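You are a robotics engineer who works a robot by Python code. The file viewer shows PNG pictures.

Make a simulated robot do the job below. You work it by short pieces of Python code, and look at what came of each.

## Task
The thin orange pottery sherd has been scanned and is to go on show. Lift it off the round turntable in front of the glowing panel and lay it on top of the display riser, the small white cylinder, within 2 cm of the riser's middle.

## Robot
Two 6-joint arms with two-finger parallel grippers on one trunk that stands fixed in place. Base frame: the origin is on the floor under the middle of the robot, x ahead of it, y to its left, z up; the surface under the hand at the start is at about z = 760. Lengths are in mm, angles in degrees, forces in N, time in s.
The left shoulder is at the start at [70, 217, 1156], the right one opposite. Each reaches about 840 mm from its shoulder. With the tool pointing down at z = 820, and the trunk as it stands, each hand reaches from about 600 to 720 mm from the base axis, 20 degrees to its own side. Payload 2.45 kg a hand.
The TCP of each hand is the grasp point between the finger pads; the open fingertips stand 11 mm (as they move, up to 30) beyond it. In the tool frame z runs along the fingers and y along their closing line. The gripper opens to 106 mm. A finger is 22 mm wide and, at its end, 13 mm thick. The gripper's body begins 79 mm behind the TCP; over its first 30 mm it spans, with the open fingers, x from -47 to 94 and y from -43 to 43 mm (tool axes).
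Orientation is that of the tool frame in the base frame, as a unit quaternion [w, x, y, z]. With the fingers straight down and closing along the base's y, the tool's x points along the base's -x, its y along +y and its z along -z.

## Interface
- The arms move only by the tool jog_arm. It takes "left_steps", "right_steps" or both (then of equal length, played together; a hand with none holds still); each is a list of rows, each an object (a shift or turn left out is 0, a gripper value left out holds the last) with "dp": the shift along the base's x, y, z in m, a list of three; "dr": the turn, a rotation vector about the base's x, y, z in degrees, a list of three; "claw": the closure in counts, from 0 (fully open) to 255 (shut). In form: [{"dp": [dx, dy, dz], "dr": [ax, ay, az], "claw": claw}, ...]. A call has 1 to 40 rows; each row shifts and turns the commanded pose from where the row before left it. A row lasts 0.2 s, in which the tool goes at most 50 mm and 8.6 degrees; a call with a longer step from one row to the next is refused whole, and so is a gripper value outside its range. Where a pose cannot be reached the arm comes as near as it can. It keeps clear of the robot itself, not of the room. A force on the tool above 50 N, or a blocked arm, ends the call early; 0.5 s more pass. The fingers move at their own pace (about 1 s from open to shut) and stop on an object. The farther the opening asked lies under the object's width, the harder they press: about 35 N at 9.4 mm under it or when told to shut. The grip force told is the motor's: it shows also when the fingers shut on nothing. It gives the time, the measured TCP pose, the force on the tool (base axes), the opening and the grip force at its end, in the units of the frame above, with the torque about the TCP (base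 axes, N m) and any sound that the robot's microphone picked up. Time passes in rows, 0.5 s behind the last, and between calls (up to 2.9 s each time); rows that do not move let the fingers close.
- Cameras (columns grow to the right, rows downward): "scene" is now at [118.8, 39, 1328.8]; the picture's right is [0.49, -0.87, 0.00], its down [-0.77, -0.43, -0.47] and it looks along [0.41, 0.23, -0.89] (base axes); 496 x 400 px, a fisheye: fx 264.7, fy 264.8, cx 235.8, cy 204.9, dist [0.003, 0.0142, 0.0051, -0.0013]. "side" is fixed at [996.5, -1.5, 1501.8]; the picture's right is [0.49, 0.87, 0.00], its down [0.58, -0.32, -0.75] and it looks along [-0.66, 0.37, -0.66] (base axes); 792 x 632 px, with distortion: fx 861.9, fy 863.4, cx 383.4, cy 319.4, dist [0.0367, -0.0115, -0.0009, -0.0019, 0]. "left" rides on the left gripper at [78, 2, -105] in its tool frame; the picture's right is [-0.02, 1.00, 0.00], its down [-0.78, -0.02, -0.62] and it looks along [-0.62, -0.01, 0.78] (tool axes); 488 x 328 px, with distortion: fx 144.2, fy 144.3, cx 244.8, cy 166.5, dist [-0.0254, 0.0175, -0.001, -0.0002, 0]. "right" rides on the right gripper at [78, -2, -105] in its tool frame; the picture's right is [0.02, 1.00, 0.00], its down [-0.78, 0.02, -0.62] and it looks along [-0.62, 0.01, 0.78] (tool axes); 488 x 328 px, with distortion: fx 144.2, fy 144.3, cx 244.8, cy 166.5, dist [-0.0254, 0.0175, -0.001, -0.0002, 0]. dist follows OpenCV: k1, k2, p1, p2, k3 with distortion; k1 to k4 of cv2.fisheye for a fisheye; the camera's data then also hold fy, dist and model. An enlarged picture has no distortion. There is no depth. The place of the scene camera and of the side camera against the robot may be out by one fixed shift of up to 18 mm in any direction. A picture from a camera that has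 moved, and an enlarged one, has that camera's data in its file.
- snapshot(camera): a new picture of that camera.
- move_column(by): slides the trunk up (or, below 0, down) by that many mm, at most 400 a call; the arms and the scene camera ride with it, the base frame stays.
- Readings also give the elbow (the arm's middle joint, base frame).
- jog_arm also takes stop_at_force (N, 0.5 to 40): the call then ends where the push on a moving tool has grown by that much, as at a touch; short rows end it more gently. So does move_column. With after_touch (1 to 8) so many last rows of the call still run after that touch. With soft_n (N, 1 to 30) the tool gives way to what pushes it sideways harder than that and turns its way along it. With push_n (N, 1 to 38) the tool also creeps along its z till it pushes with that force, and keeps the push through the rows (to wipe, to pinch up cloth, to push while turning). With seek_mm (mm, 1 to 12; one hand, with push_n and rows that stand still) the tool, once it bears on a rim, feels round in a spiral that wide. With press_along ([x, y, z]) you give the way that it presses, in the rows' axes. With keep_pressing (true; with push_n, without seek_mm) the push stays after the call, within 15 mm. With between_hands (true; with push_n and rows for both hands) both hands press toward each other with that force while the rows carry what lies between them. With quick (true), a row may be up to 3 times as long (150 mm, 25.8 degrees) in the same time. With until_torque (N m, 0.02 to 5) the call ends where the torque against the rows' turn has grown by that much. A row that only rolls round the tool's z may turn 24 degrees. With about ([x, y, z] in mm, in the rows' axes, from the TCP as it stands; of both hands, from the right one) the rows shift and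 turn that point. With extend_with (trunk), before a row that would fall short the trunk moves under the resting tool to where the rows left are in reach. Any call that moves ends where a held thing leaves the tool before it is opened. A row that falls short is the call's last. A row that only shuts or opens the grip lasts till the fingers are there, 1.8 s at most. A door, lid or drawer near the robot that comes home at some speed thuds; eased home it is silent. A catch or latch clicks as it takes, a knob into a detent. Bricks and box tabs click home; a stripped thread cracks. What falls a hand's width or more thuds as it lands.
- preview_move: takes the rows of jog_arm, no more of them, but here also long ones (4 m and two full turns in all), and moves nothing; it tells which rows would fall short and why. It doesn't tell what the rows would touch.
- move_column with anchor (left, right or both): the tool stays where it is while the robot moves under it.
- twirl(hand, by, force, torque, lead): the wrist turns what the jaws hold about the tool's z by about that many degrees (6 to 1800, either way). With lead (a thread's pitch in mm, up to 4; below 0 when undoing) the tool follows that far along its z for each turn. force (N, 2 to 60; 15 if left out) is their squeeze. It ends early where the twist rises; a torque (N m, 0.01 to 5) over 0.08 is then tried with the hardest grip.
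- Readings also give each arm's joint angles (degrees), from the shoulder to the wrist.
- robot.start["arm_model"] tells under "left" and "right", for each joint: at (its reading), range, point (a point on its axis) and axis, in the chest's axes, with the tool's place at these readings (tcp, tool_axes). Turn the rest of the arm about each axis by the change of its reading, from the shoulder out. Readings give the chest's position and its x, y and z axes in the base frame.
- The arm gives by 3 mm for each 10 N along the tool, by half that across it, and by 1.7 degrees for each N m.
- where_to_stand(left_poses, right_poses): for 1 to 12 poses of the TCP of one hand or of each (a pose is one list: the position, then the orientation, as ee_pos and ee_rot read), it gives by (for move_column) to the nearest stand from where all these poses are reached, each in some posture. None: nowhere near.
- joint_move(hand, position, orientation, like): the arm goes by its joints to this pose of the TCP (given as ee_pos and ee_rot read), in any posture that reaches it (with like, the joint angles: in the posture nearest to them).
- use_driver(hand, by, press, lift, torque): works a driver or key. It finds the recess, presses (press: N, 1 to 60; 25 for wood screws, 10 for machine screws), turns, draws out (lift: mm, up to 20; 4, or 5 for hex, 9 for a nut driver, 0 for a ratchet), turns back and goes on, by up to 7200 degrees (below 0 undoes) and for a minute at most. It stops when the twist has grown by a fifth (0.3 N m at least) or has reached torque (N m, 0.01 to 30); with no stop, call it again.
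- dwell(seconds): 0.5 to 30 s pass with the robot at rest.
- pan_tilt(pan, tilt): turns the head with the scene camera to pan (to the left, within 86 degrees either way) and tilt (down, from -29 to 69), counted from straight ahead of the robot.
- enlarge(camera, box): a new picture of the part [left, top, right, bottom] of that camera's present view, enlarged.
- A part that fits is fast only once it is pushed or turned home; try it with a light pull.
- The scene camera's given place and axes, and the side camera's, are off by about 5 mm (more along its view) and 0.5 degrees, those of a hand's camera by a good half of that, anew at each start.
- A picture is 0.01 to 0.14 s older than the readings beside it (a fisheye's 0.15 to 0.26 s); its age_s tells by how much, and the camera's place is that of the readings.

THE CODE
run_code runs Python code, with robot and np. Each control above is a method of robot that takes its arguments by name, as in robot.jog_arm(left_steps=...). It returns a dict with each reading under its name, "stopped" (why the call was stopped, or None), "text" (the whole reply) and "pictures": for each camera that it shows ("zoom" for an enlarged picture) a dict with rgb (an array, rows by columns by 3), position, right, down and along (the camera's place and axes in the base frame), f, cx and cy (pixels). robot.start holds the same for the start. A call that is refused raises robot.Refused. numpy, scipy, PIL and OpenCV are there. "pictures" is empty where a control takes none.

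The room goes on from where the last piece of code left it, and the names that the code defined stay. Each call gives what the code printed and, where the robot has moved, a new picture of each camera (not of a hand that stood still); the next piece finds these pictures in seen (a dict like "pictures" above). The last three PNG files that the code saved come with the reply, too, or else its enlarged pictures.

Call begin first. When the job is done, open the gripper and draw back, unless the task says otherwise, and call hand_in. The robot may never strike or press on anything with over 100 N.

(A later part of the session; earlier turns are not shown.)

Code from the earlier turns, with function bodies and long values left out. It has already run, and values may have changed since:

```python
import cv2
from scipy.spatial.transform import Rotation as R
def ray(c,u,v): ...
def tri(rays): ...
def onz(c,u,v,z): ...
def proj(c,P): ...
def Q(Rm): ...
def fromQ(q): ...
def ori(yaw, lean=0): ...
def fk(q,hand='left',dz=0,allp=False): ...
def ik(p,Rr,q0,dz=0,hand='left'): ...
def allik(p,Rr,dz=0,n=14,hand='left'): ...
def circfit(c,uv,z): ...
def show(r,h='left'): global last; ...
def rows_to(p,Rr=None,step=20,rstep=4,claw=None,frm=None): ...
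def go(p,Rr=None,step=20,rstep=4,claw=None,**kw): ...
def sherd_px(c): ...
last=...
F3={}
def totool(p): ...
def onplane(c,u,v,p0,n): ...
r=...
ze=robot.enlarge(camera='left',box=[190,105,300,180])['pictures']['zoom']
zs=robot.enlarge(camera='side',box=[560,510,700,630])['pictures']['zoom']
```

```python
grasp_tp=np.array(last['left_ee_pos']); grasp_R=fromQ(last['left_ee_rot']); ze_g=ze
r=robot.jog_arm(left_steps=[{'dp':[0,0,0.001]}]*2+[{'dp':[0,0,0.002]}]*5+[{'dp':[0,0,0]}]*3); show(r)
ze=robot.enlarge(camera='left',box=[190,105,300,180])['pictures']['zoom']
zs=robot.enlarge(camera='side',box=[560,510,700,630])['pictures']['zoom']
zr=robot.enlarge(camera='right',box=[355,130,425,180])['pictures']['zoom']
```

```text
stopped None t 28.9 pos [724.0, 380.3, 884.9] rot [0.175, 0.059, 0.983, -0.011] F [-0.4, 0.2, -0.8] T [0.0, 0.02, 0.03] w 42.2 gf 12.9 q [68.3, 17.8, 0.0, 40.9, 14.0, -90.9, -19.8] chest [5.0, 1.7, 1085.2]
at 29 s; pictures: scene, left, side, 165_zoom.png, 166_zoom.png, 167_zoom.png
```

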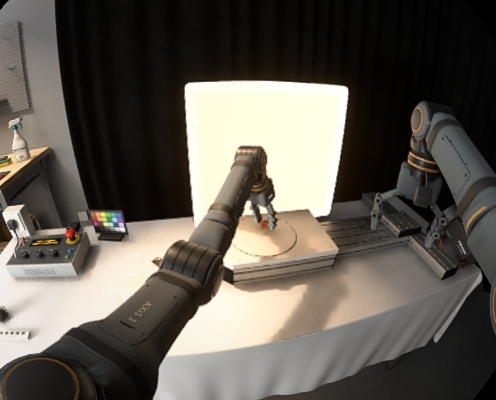

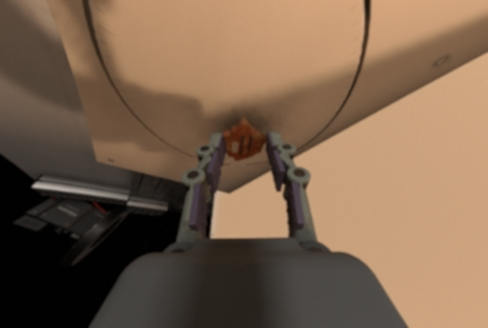

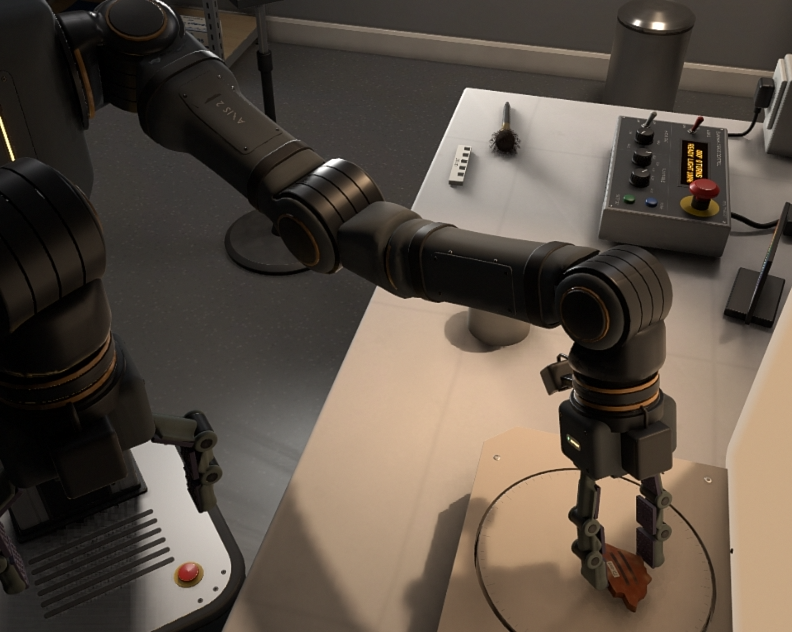

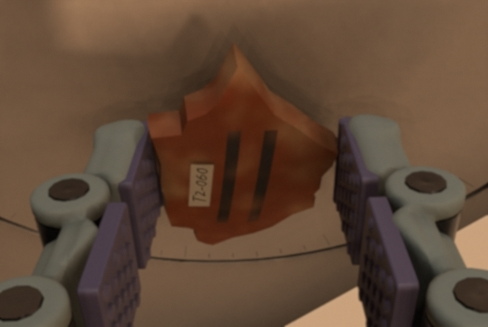

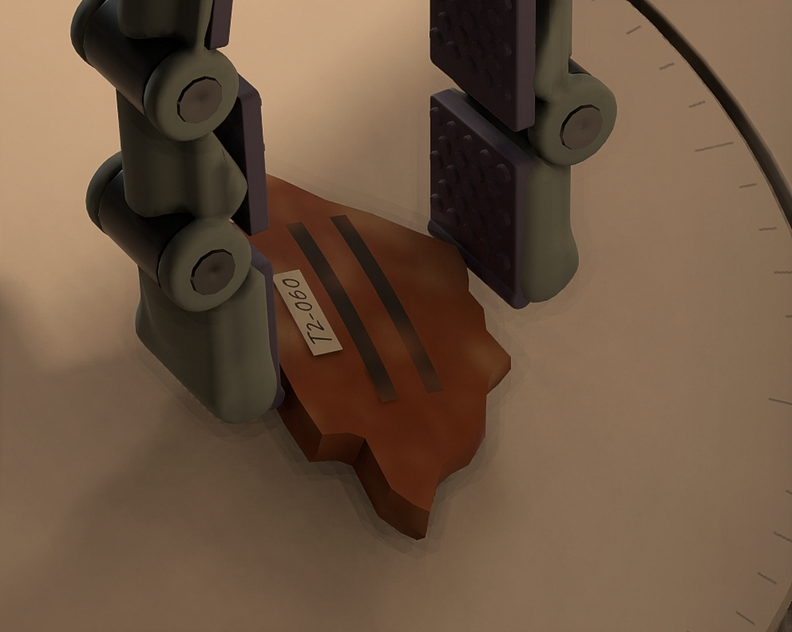

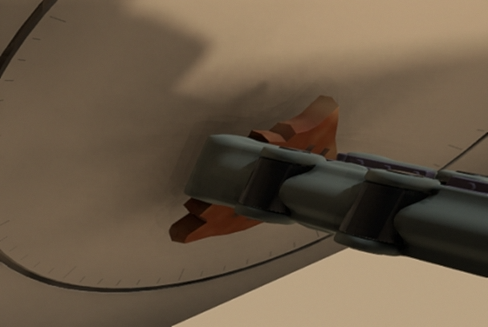

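```python
def place_tcp(yaw,z,cen=(339,540)):
    o=R.from_euler('z',yaw,degrees=True).apply([11.1,-0.5,0]); return np.array([cen[0]-o[0],cen[1]-o[1],z])
for dz in (200,250,290):
  for yaw in (-7,15,35,55):
    print(dz,yaw,[(lambda r:(r[0].round(0).tolist(),round(float(r[1]),1)))(ik(place_tcp(yaw,z),ori(yaw,20),[-25,56,0,90,50,-50,yaw],dz)) for z in (850,900)])
for p,yaw,dzs in (([640,390,915],-7,(-70,50,150,200)),([560,420,910],5,(50,150,200,250,290)),([450,480,900],20,(150,200,250,290))):
    for dz in dzs:
        q,e=ik(np.array(p,float),ori(yaw,20),[20,35,0,80,35,-80,0],dz); print(p,dz,q.round(0),round(e,1))
```

```text
200 -7 [([-50.0, 81.0, 0.0, 88.0, 93.0, -20.0, -19.0], 0.0), ([-52.0, 90.0, 0.0, 87.0, 109.0, -22.0, -26.0], 36.0)]
200 15 [([-52.0, 82.0, 0.0, 94.0, 57.0, -22.0, 39.0], 0.0), ([-52.0, 90.0, 0.0, 95.0, 64.0, -25.0, 40.0], 37.2)]
200 35 [([-44.0, 74.0, 0.0, 97.0, 43.0, -36.0, 62.0], 0.0), ([-50.0, 90.0, 0.0, 101.0, 47.0, -35.0, 76.0], 27.9)]
200 55 [([-35.0, 64.0, 0.0, 98.0, 37.0, -52.0, 76.0], 0.0), ([-48.0, 90.0, 0.0, 104.0, 45.0, -44.0, 97.0], 13.0)]
250 -7 [([-31.0, 58.0, 0.0, 78.0, 76.0, -35.0, -28.0], 0.0), ([-50.0, 81.0, 0.0, 88.0, 93.0, -20.0, -19.0], 0.0)]
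250 15 [([-33.0, 57.0, 0.0, 84.0, 55.0, -35.0, 13.0], 0.0), ([-52.0, 82.0, 0.0, 94.0, 57.0, -22.0, 39.0], 0.0)]
250 35 [([-30.0, 53.0, 0.0, 88.0, 39.0, -42.0, 43.0], 0.0), ([-44.0, 74.0, 0.0, 97.0, 43.0, -36.0, 62.0], 0.0)]
250 55 [([-26.0, 49.0, 0.0, 88.0, 29.0, -53.0, 64.0], 0.0), ([-35.0, 64.0, 0.0, 98.0, 37.0, -52.0, 76.0], 0.0)]
290 -7 [([-22.0, 48.0, 0.0, 68.0, 73.0, -38.0, -37.0], 0.0), ([-33.0, 61.0, 0.0, 80.0, 78.0, -34.0, -26.0], 0.0)]
290 15 [([-25.0, 47.0, 0.0, 75.0, 53.0, -36.0, 2.0], 0.0), ([-35.0, 60.0, 0.0, 86.0, 56.0, -34.0, 16.0], 0.0)]
290 35 [([-24.0, 44.0, 0.0, 78.0, 36.0, -41.0, 34.0], 0.0), ([-32.0, 56.0, 0.0, 90.0, 40.0, -42.0, 46.0], 0.0)]
290 55 [([-20.0, 41.0, 0.0, 79.0, 25.0, -50.0, 58.0], 0.0), ([-27.0, 51.0, 0.0, 90.0, 30.0, -53.0, 66.0], 0.0)]
[640, 390, 915] -70 [  52.   26.    0.   75.   26. -108.  -13.] 0.0
[640, 390, 915] 50 [ 39.  25.   0.  72.  26. -94. -14.] 0.0
[640, 390, 915] 150 [ 35.  23.   0.  62.  25. -80. -17.] 0.0
[640, 390, 915] 200 [ 35.  21.   0.  54.  24. -72. -20.] 0.0
[560, 420, 910] 50 [ 21.  39.   0.  93.  38. -94.   7.] 0.0
[560, 420, 910] 150 [ 16.  33.   0.  85.  32. -81.   2.] 0.0
[560, 420, 910] 200 [ 15.  30.   0.  78.  29. -74.  -1.] 0.0
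[560, 420, 910] 250 [ 16.  26.   0.  69.  27. -67.  -5.] 0.0
[560, 420, 910] 290 [ 18.  24.   0.  59.  26. -60.  -8.] 0.0
[450, 480, 900] 150 [-15.  64.   0. 101.  50. -63.  34.] 0.0
[450, 480, 900] 200 [-11.  52.   0.  94.  42. -63.  26.] 0.0
[450, 480, 900] 250 [ -8.  43.   0.  86.  36. -60.  20.] 0.0
[450, 480, 900] 290 [ -5.  37.   0.  78.  33. -56.  15.] 0.0
at 29 s; pictures: none, as the robot has not moved
```

```python
r=go([715,381,905],ori(-7,20),step=6)
r=go([640,390,910],ori(-7,20),step=10)
robot.pan_tilt(pan=10,tilt=-15)
```

```text
stopped None t 30.2 pos [716.9, 382.8, 906.6] rot [0.171, 0.058, 0.983, -0.012] F [0.3, -0.7, 0.9] T [0.03, -0.02, -0.06] w 42.2 gf 12.9 q [68.4, 18.5, 0.0, 44.5, 14.6, -95.1, -19.3] chest [5.1, 1.7, 1085.2]
stopped None t 32.4 pos [637.7, 387.1, 909.1] rot [0.173, 0.062, 0.983, -0.013] F [0.4, 0.0, 0.1] T [-0.04, 0.03, -0.01] w 42.2 gf 11.8 q [50.1, 26.6, 0.0, 76.7, 26.7, -108.5, -12.2] chest [4.7, 1.8, 1085.2]
at 34 s; pictures: scene, left, side
```

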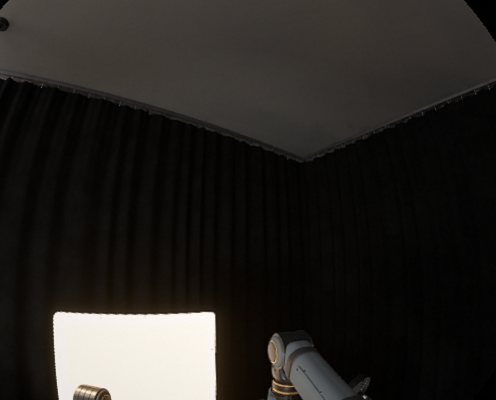

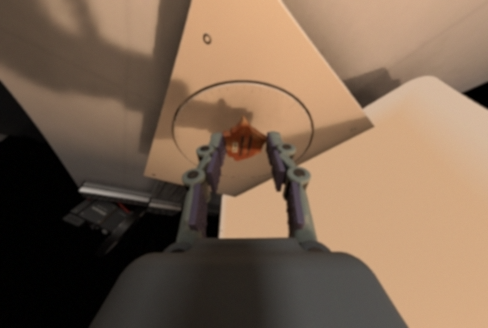

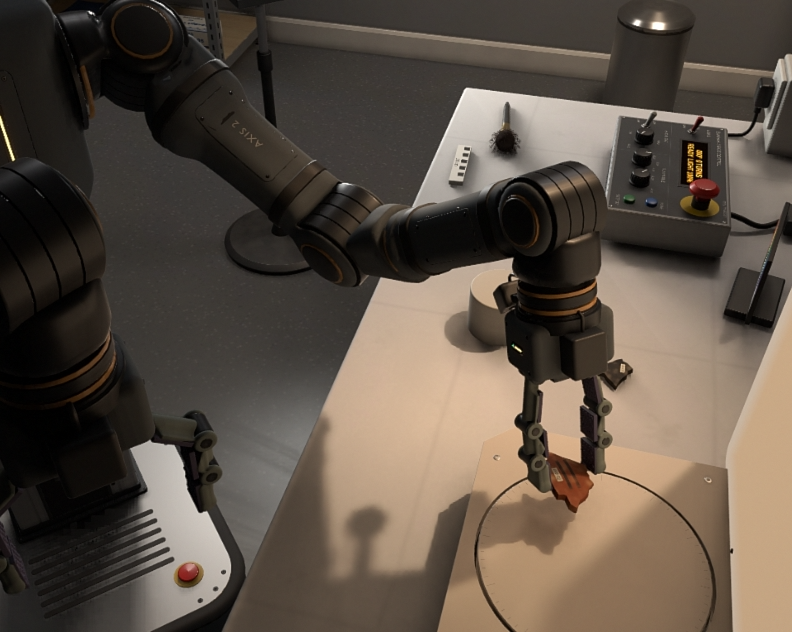

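```python
robot.pan_tilt(pan=50,tilt=55)
ze0=robot.enlarge(camera='left',box=[190,105,300,180])['pictures']['zoom']
r=robot.move_column(by=220,anchor='left'); show(r)
if r['stopped'] is None and r['left_grip_width']>40:
    r=go([570,415,908],ori(3,20),step=10,rstep=2)
ze=robot.enlarge(camera='left',box=[190,105,300,180])['pictures']['zoom']
```

```text
stopped None t 39.5 pos [638.0, 386.8, 908.6] rot [0.175, 0.062, 0.983, -0.01] F [-0.2, 0.3, 0.2] T [0.01, 0.02, 0.0] w 42.2 gf 12.4 q [32.7, 22.7, 0.0, 64.7, 24.9, -79.4, -17.0] chest [5.4, 1.2, 1306.6]
stopped None t 41.7 pos [569.5, 415.6, 907.8] rot [0.171, -0.024, 0.985, 0.005] F [-0.4, 0.4, 0.1] T [0.0, 0.0, 0.02] w 42.2 gf 12.9 q [17.3, 32.2, 0.0, 83.4, 31.3, -81.7, -0.8] chest [5.4, 1.4, 1307.1]
at 42 s; pictures: scene, right, left, side, 176_zoom.png, 180_zoom.png
```

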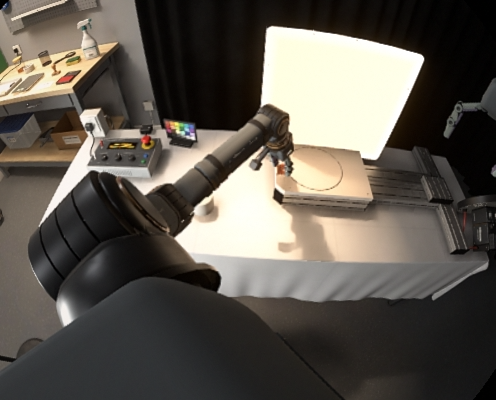

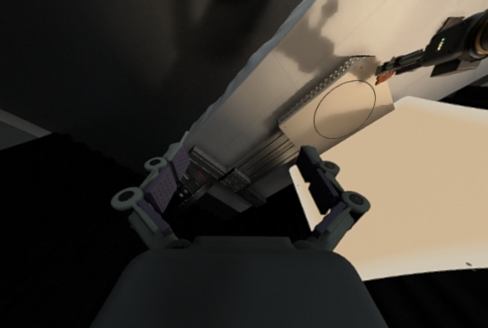

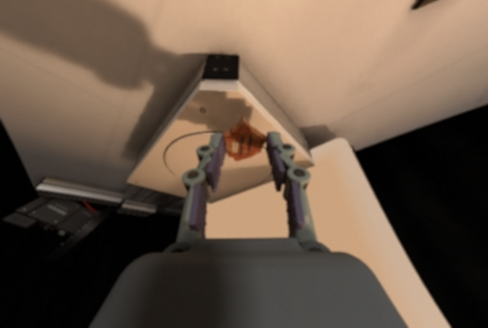

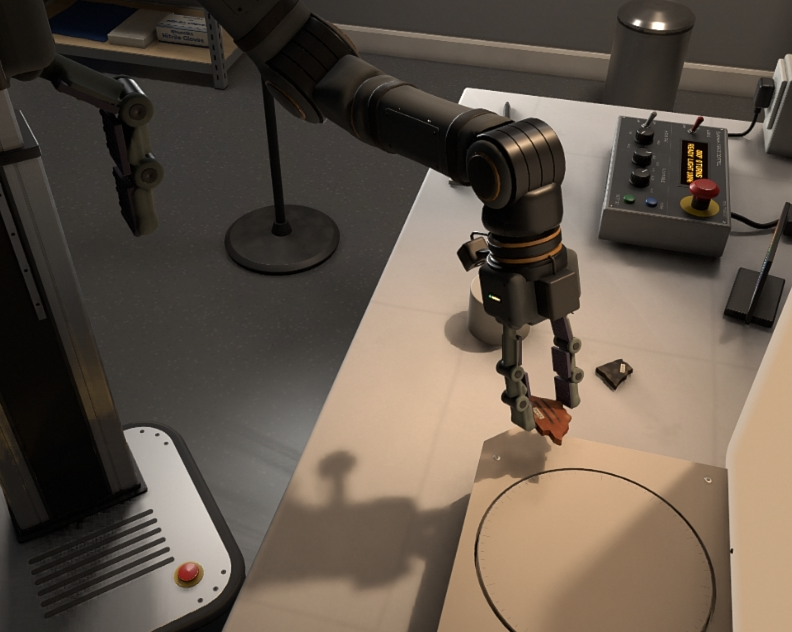

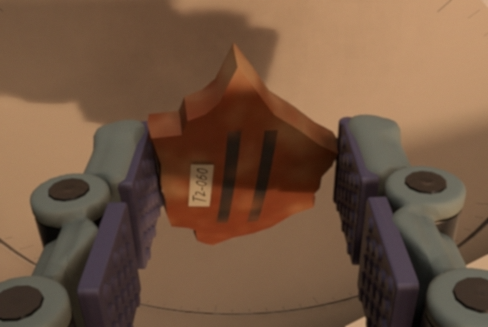

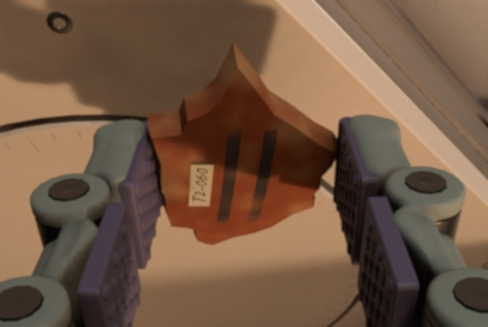

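```python
r=robot.move_column(by=120,anchor='left'); show(r)
if r['stopped'] is None and r['left_grip_width']>40:
    r=go(place_tcp(20,890),ori(20,20),step=10,rstep=2)
ze=robot.enlarge(camera='left',box=[180,70,310,170])['pictures']['zoom']
zs=robot.enlarge(camera='side',box=[430,220,590,360])['pictures']['zoom']
```

```text
stopped None t 44.1 pos [571.0, 415.5, 908.5] rot [0.171, -0.023, 0.985, 0.006] F [-0.1, -0.5, 0.5] T [-0.02, 0.03, -0.04] w 42.2 gf 12.9 q [18.3, 24.3, 0.0, 62.9, 26.0, -63.7, -9.0] chest [5.0, 3.8, 1427.0]
stopped None t 50.1 pos [327.5, 536.4, 888.4] rot [0.171, -0.173, 0.97, 0.027] F [-0.6, 0.4, -0.9] T [0.03, -0.03, -0.03] w 42.2 gf 12.6 q [-38.4, 63.6, 0.0, 89.9, 51.8, -33.1, 29.0] chest [3.6, 2.6, 1426.4]
at 50 s; pictures: scene, right, left, side, 185_zoom.png, 186_zoom.png
```

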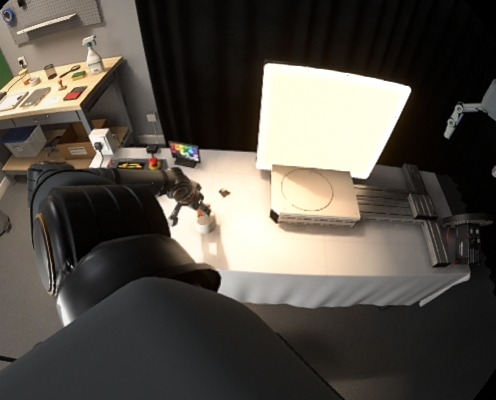

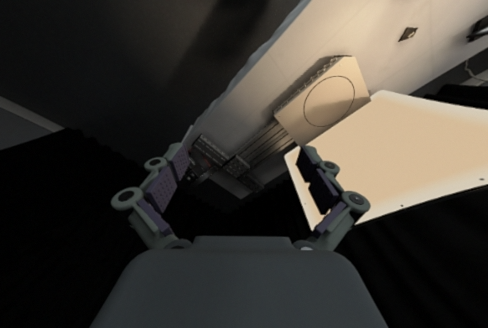

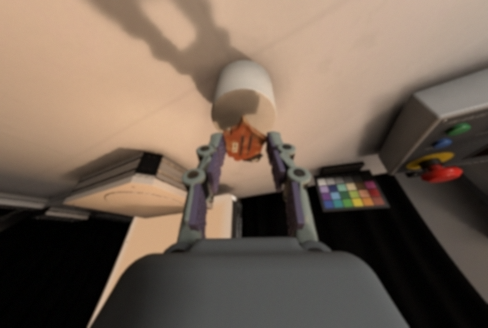

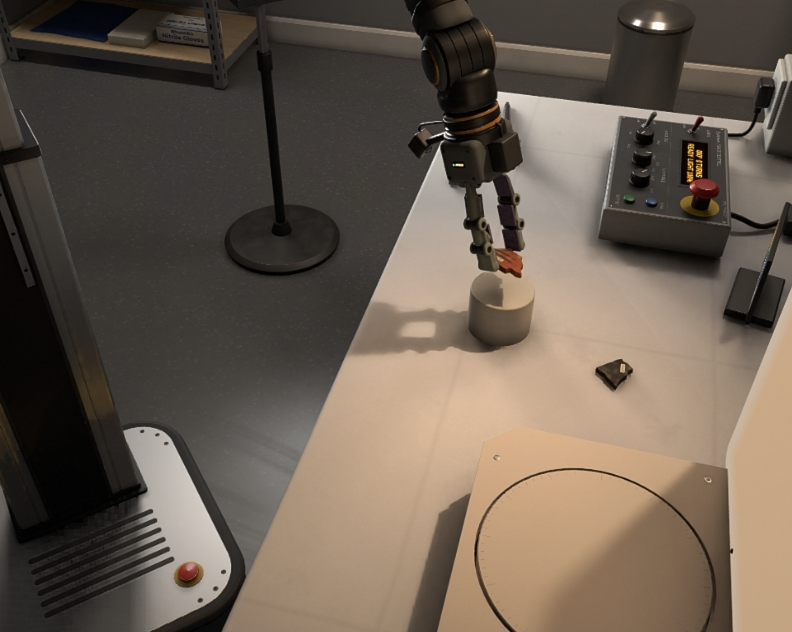

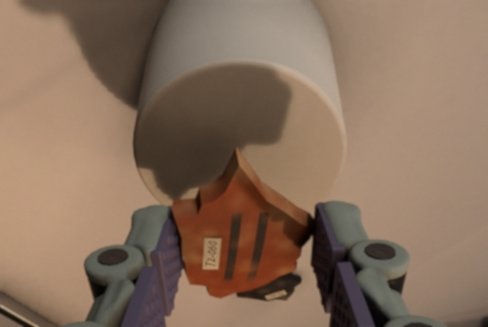

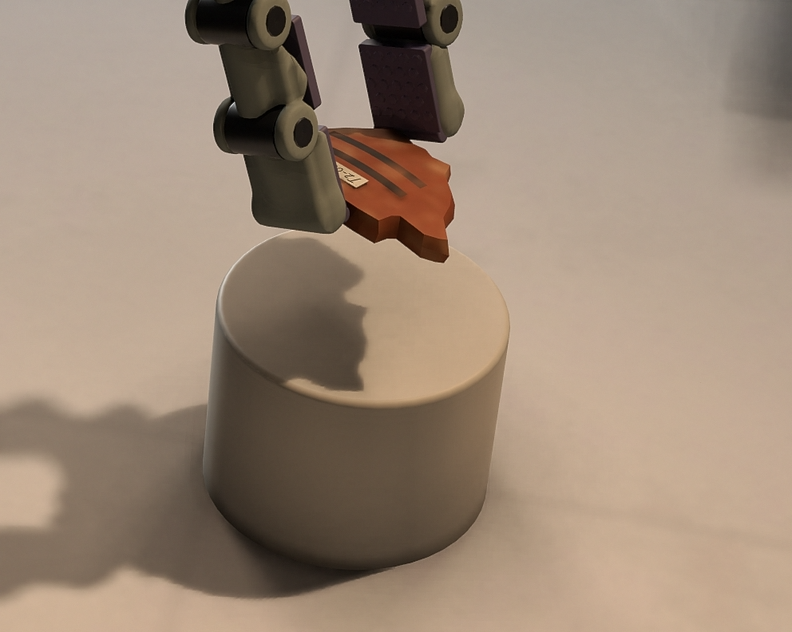

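```python
Rt=fromQ(last['left_ee_rot']).as_matrix(); tp=np.array(last['left_ee_pos'])
for z in (810,813,816,819):
    print(z,circfit(ze,[(240,61),(134,143),(346,148),(160,92),(320,92),(150,190),(333,190),(195,68),(285,69)],z)[:2],
      circfit(zs,[(216,302),(510,322),(375,408),(250,252),(480,267),(260,372),(470,384),(290,231)],z)[:2])
off=grasp_R.inv().apply(np.array([737,378.5,842])-grasp_tp); print('sherd mid now',tp+Rt@off)
for nm,a,b,k in (('F',(219,297),(447,240),'F'),('H',(190,283),(380,219),'H'),('s1b',(229,279),(403,195),'s1b'),('s2b',(252,278),(423,185),'s2b')):
    p,e=tri([ray(ze,*a),ray(zs,*b)]); print(nm,p,np.round(e,1),'pred',tp+Rt@grasp_R.inv().apply(F3[k]-grasp_tp))
```

```text
810 (array([348.1, 540.6]), np.float64(41.8)) (array([333.2, 540.7]), np.float64(40.6))
813 (array([345.6, 539.8]), np.float64(41.0)) (array([336.1, 538.4]), np.float64(40.4))
816 (array([343.2, 539. ]), np.float64(40.2)) (array([338.9, 536. ]), np.float64(40.2))
819 (array([340.8, 538.2]), np.float64(39.3)) (array([341.8, 533.7]), np.float64(40.0))
sherd mid now [338.1 539.5 856.7]
F [368.3 538.3 861.7] [1. 1.] pred [372.  541.1 857.4]
H [356.8 524.5 866.2] [1.1 1.1] pred [360.7 526.9 862.1]
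s1b [350.6 536.5 865.7] [1.3 1.3] pred [355.1 538.6 861.4]
s2b [348.7 544.3 864.8] [1.2 1.2] pred [353.3 546.7 860.8]
at 50 s; pictures: none, as the robot has not moved
```

```python
r=go(tp+[5.5,-1,-27],ori(20,20),step=4,stop_at_force=3)
ze=robot.enlarge(camera='left',box=[180,80,310,180])['pictures']['zoom']
zs=robot.enlarge(camera='side',box=[440,240,570,350])['pictures']['zoom']
```

```text
stopped None t 52.0 pos [331.4, 536.8, 861.4] rot [0.172, -0.172, 0.97, 0.029] F [-0.2, 0.6, -0.1] T [-0.03, 0.02, 0.0] w 42.2 gf 12.6 q [-31.0, 54.1, 0.0, 84.0, 49.1, -36.2, 19.9] chest [3.8, 2.4, 1426.4]
at 52 s; pictures: scene, left, side, 190_zoom.png, 191_zoom.png
```

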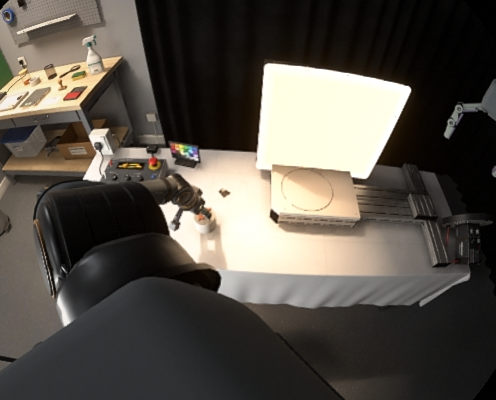

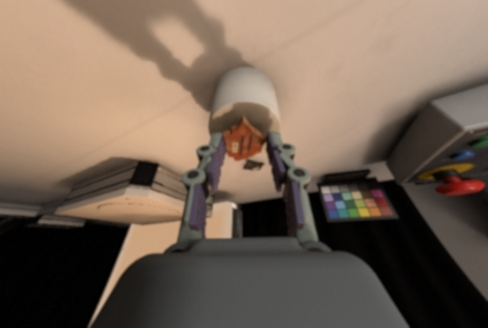

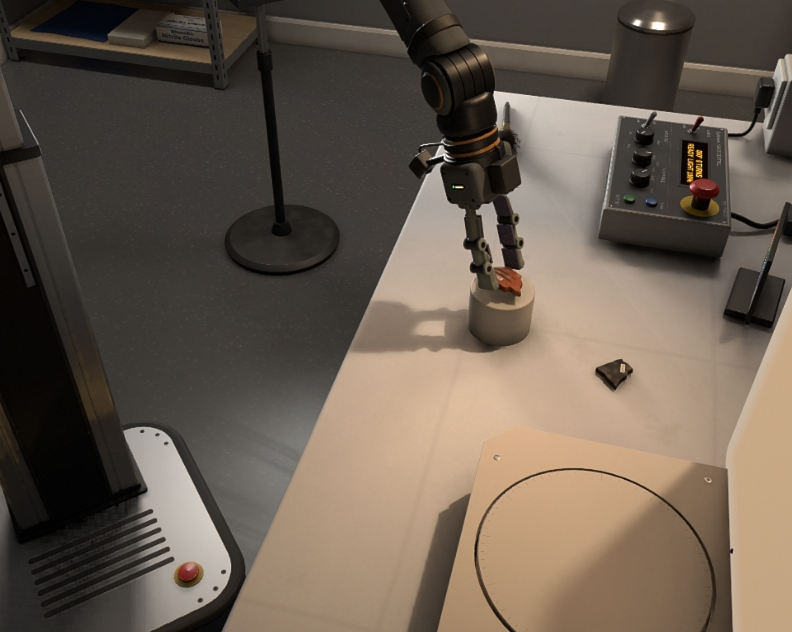

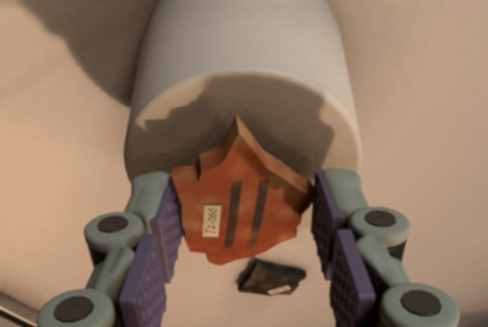

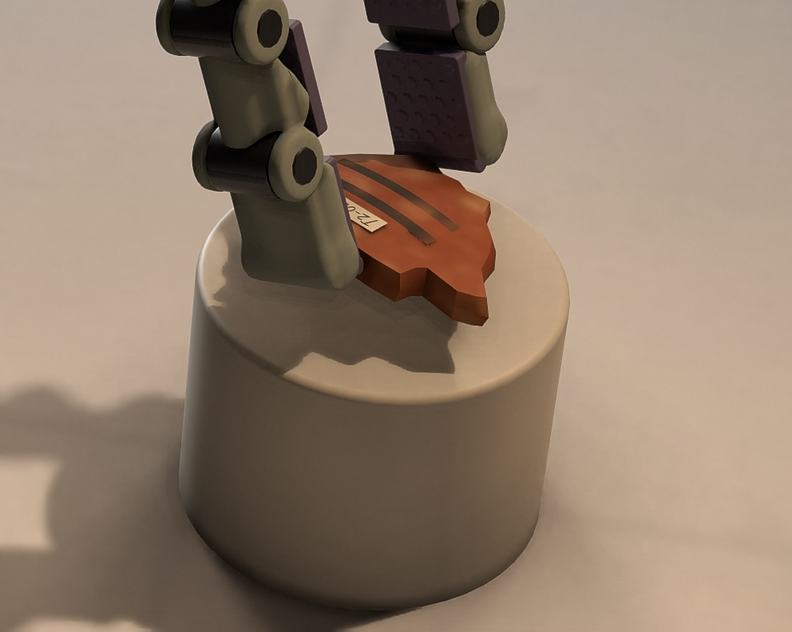

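```python
r=robot.jog_arm(left_steps=[{'dp':[0.002,-0.0012,-0.002]}]+[{'dp':[0,0,-0.001]}]*14,stop_at_force=2); show(r)
r=robot.dwell(seconds=0.6); show(r)
ze=robot.enlarge(camera='left',box=[180,80,310,180])['pictures']['zoom']
zs=robot.enlarge(camera='side',box=[440,240,570,350])['pictures']['zoom']
```

```text
stopped stopped in row 11 (left hand): the force on the tool changed by as much as was asked; the commanded pose now lies on the row's line, as far along as the tool got t 54.6 pos [333.7, 534.8, 851.7] rot [0.172, -0.172, 0.97, 0.029] F [-0.1, -0.5, -0.5] T [-0.01, 0.0, 0.01] w 42.2 gf 12.4 q [-28.7, 51.5, 0.0, 81.9, 48.4, -36.8, 17.4] chest [4.0, 2.6, 1426.3]
stopped None t 55.2 pos [333.5, 534.6, 851.8] rot [0.172, -0.172, 0.97, 0.029] F [0.2, -0.4, -0.3] T [-0.03, -0.03, 0.0] w 42.2 gf 12.9 q [-28.8, 51.5, 0.0, 81.9, 48.3, -36.7, 17.4] chest [3.8, 2.4, 1426.4]
at 55 s; pictures: scene, left, side, 195_zoom.png, 196_zoom.png
```

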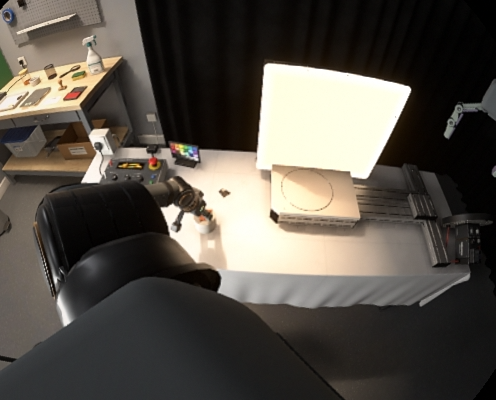

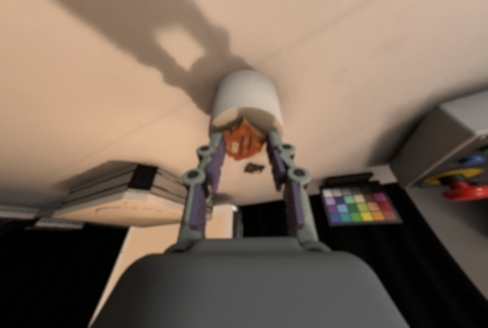

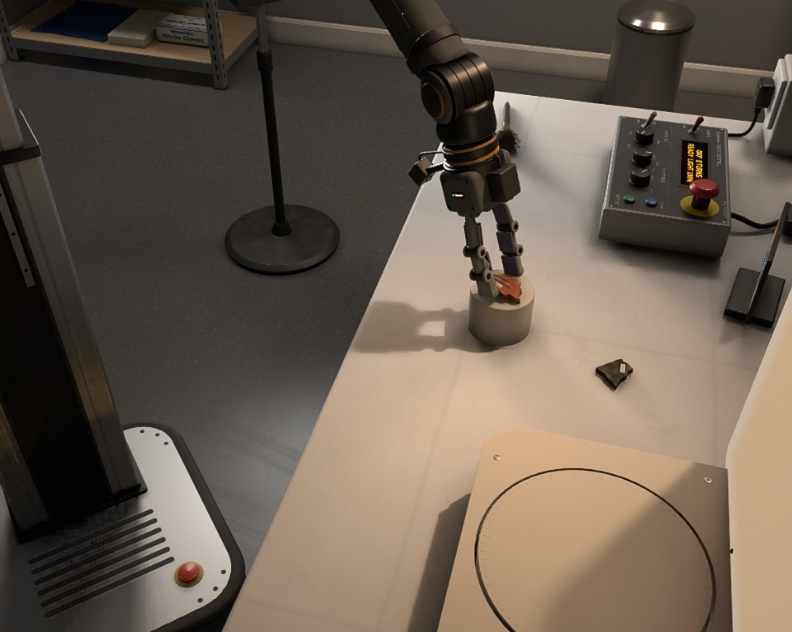

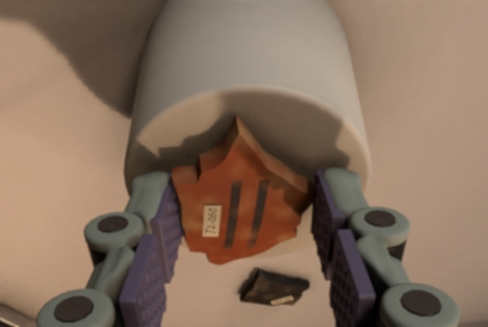

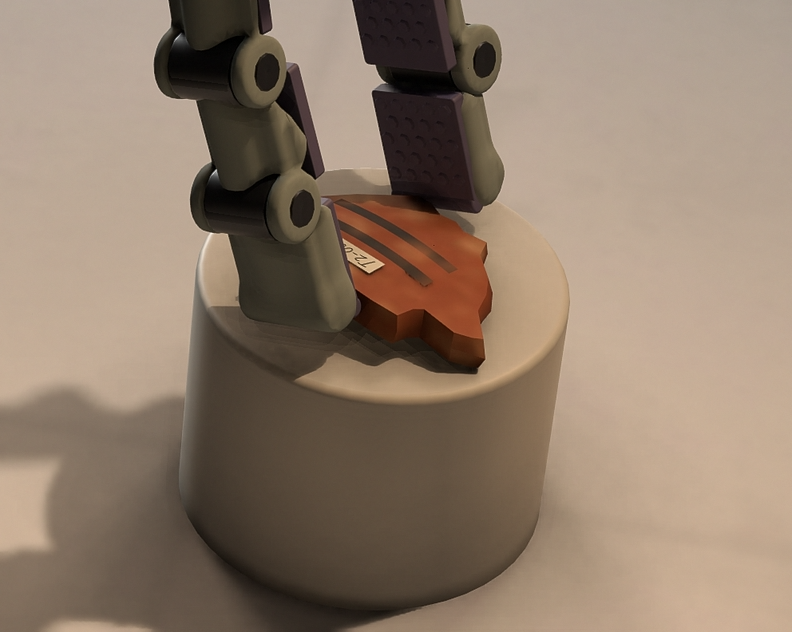

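```python
r=robot.jog_arm(left_steps=[{'claw':152},{'claw':144},{'claw':135},{'claw':125},{'claw':112},{'dp':[0,0,0]},{'dp':[0,0,0]}]); show(r)
ze=robot.enlarge(camera='left',box=[180,80,310,180])['pictures']['zoom']
zs=robot.enlarge(camera='side',box=[440,240,570,350])['pictures']['zoom']
```

```text
stopped None t 57.4 pos [333.4, 535.2, 850.5] rot [0.171, -0.171, 0.97, 0.033] F [-0.3, -1.1, 0.5] T [0.02, -0.04, -0.02] w 59.5 gf 0.0 q [-28.6, 51.2, 0.0, 82.1, 47.3, -37.1, 18.0] chest [3.7, 2.3, 1426.4]
at 57 s; pictures: scene, left, side, 199_zoom.png, 200_zoom.png
```

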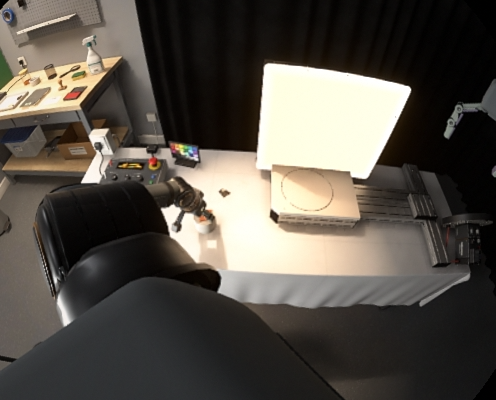

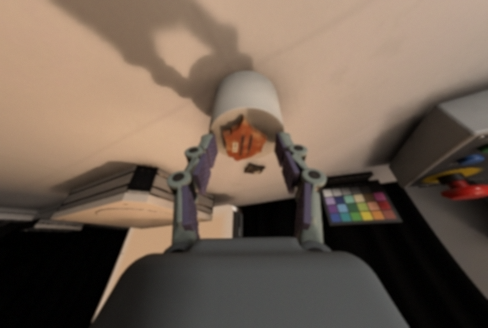

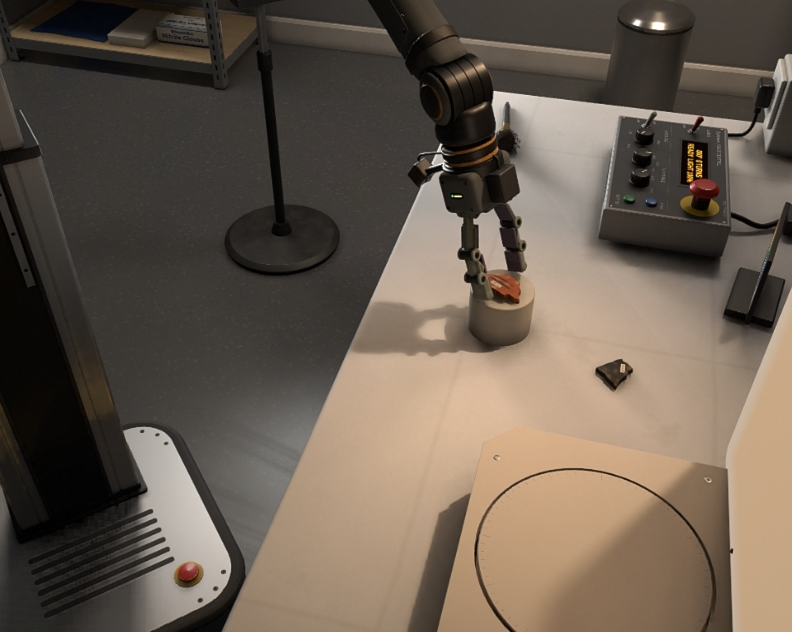

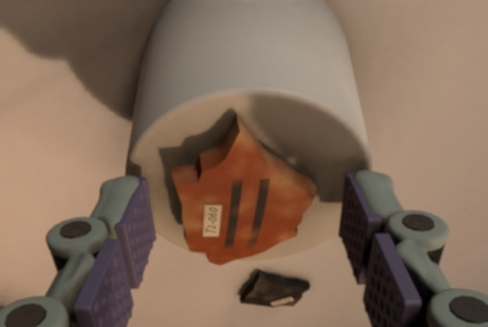

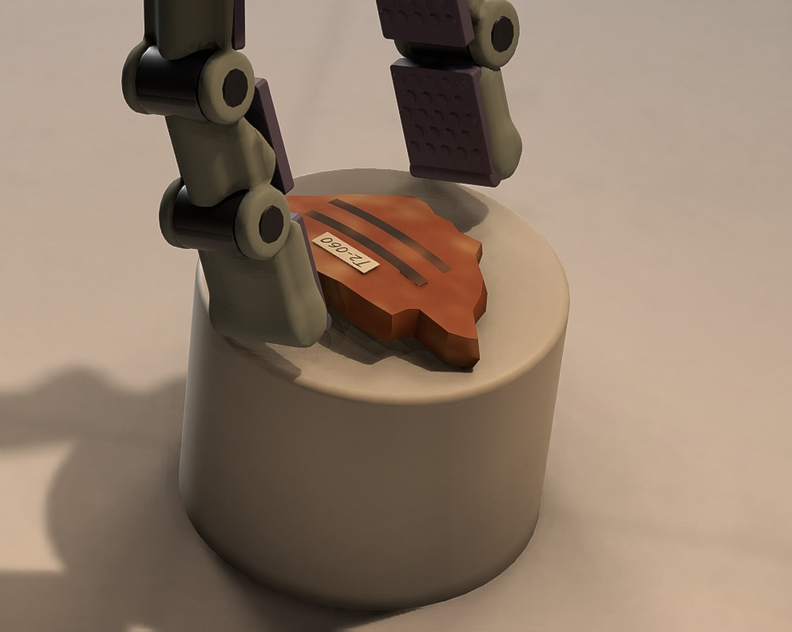

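```python
tp=np.array(last['left_ee_pos'])
r=go(tp+[0,0,40],None,step=6)
r=go([380,470,950],ori(20,15),step=12,claw=0)
r=robot.move_column(by=30); show(r)
r=robot.dwell(seconds=5); show(r)
c=robot.snapshot(camera='left')['pictures']['left']
u,v=proj(c,[340,538,815]); print(u,v)
ze=robot.enlarge(camera='left',box=[int(u-45),int(max(0,v-32)),int(u+45),int(max(0,v-32)+64)])['pictures']['zoom']
zs=robot.enlarge(camera='side',box=[440,240,570,350])['pictures']['zoom']
zf=robot.enlarge(camera='scene',box=[170,190,240,260])['pictures']['zoom']
```

```text
stopped None t 59.4 pos [332.4, 535.2, 891.9] rot [0.171, -0.171, 0.97, 0.033] F [-0.7, -0.2, 0.6] T [-0.02, -0.02, 0.01] w 59.5 gf 0.1 q [-37.8, 63.6, 0.0, 90.6, 50.1, -34.3, 30.3] chest [3.8, 2.5, 1426.4]
stopped None t 61.7 pos [381.4, 469.9, 949.8] rot [0.131, -0.173, 0.976, 0.02] F [-0.2, 0.5, -0.5] T [0.01, -0.01, -0.03] w 106.0 gf 0.0 q [-28.6, 64.4, 0.0, 102.4, 49.4, -54.5, 37.0] chest [4.0, 1.6, 1427.1]
stopped None t 62.9 pos [381.5, 470.6, 980.9] rot [0.13, -0.173, 0.976, 0.02] F [0.2, -0.9, 0.3] T [-0.04, 0.02, 0.03] w 106.0 gf 0.0 q [-28.7, 64.6, 0.0, 102.4, 49.6, -54.3, 37.1] chest [4.9, 3.5, 1457.1]
stopped None t 67.9 pos [381.2, 470.3, 981.3] rot [0.131, -0.173, 0.976, 0.02] F [-0.1, -0.9, -0.7] T [0.01, -0.02, -0.01] w 106.0 gf 0.2 q [-28.7, 64.7, 0.0, 102.4, 49.6, -54.3, 37.1] chest [4.4, 3.1, 1457.1]
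296.7852671259172 67.18124870209718
at 68 s; pictures: scene, right, left, side, 209_zoom.png, 210_zoom.png, 211_zoom.png
```

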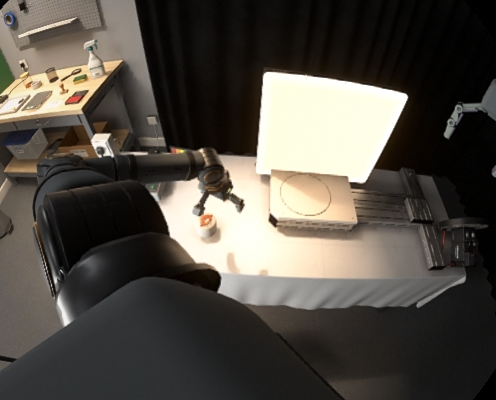

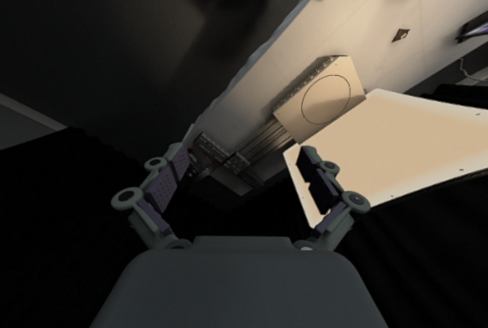

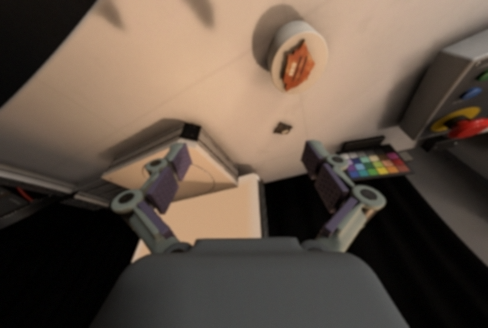

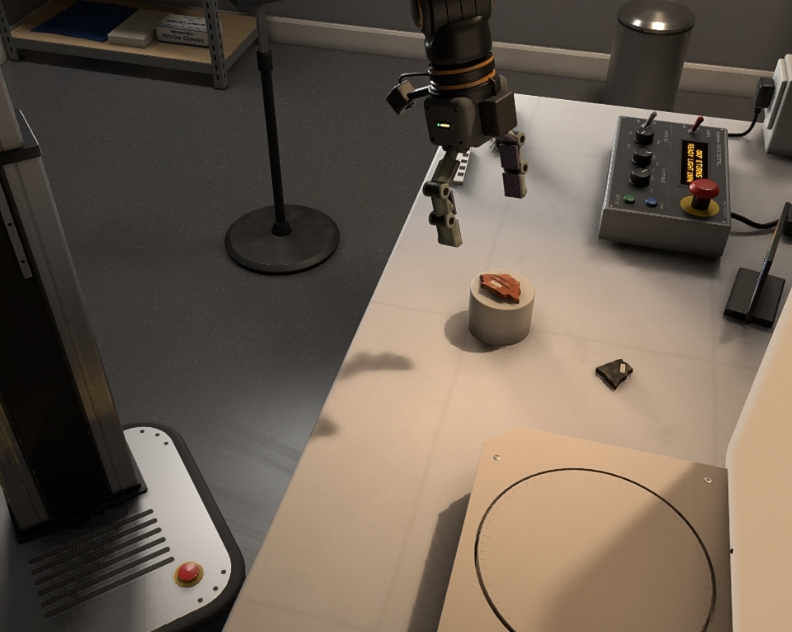

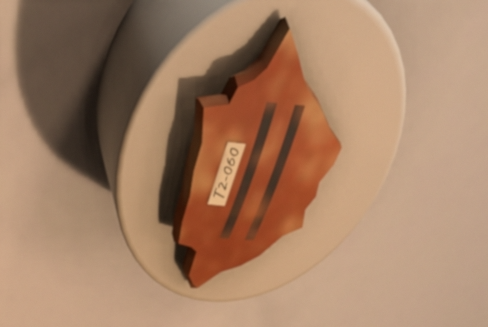

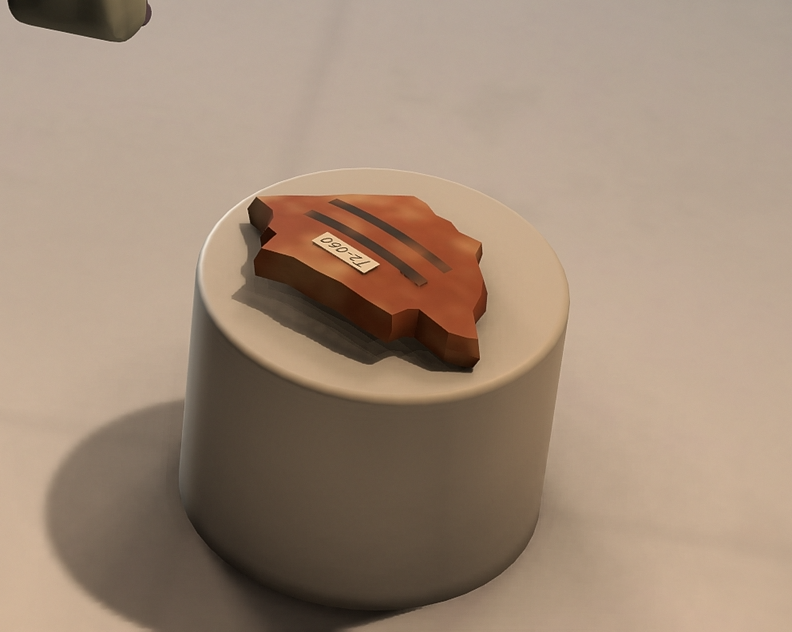

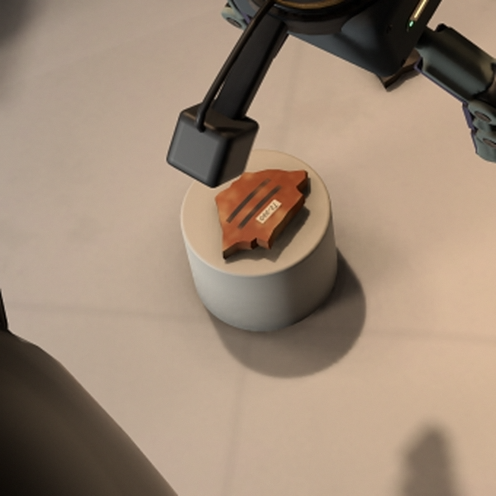

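```python
cen=circfit(zs,[(196,275),(570,298),(400,404),(365,168),(260,191),(500,204),(260,365),(520,372)],815)
out=[(260,196),(415,196),(482,241),(486,290),(478,338),(420,307),(391,315),(263,249),(275,232)]
P=np.array([onz(zs,u,v,824)[:2] for u,v in out]); M=cv2.moments(P.astype(np.float32)); m=np.array([M['m10'],M['m01']])/M['m00']
print('side',cen[:2],m,np.linalg.norm(m-cen[0]))
cen=circfit(ze,[(117,190),(406,90),(225,301),(160,62),(350,215),(140,262),(385,25)],815)
out=[(289,31),(304,80),(341,147),(302,227),(196,287),(179,243),(203,108),(237,88)]
P=np.array([onz(ze,u,v,824)[:2] for u,v in out]); M=cv2.moments(P.astype(np.float32)); m=np.array([M['m10'],M['m01']])/M['m00']
print('left',cen[:2],m,np.linalg.norm(m-cen[0]))
```

```text
side (array([337.8, 536.7]), np.float64(40.3)) [337.8 535.9] 0.7643342863685284
left (array([339.2, 539. ]), np.float64(39.4)) [340.7 537.6] 2.000766214144074
at 68 s; pictures: none, as the robot has not moved
```

Request:
hand_in()

```text
Handed in.
```

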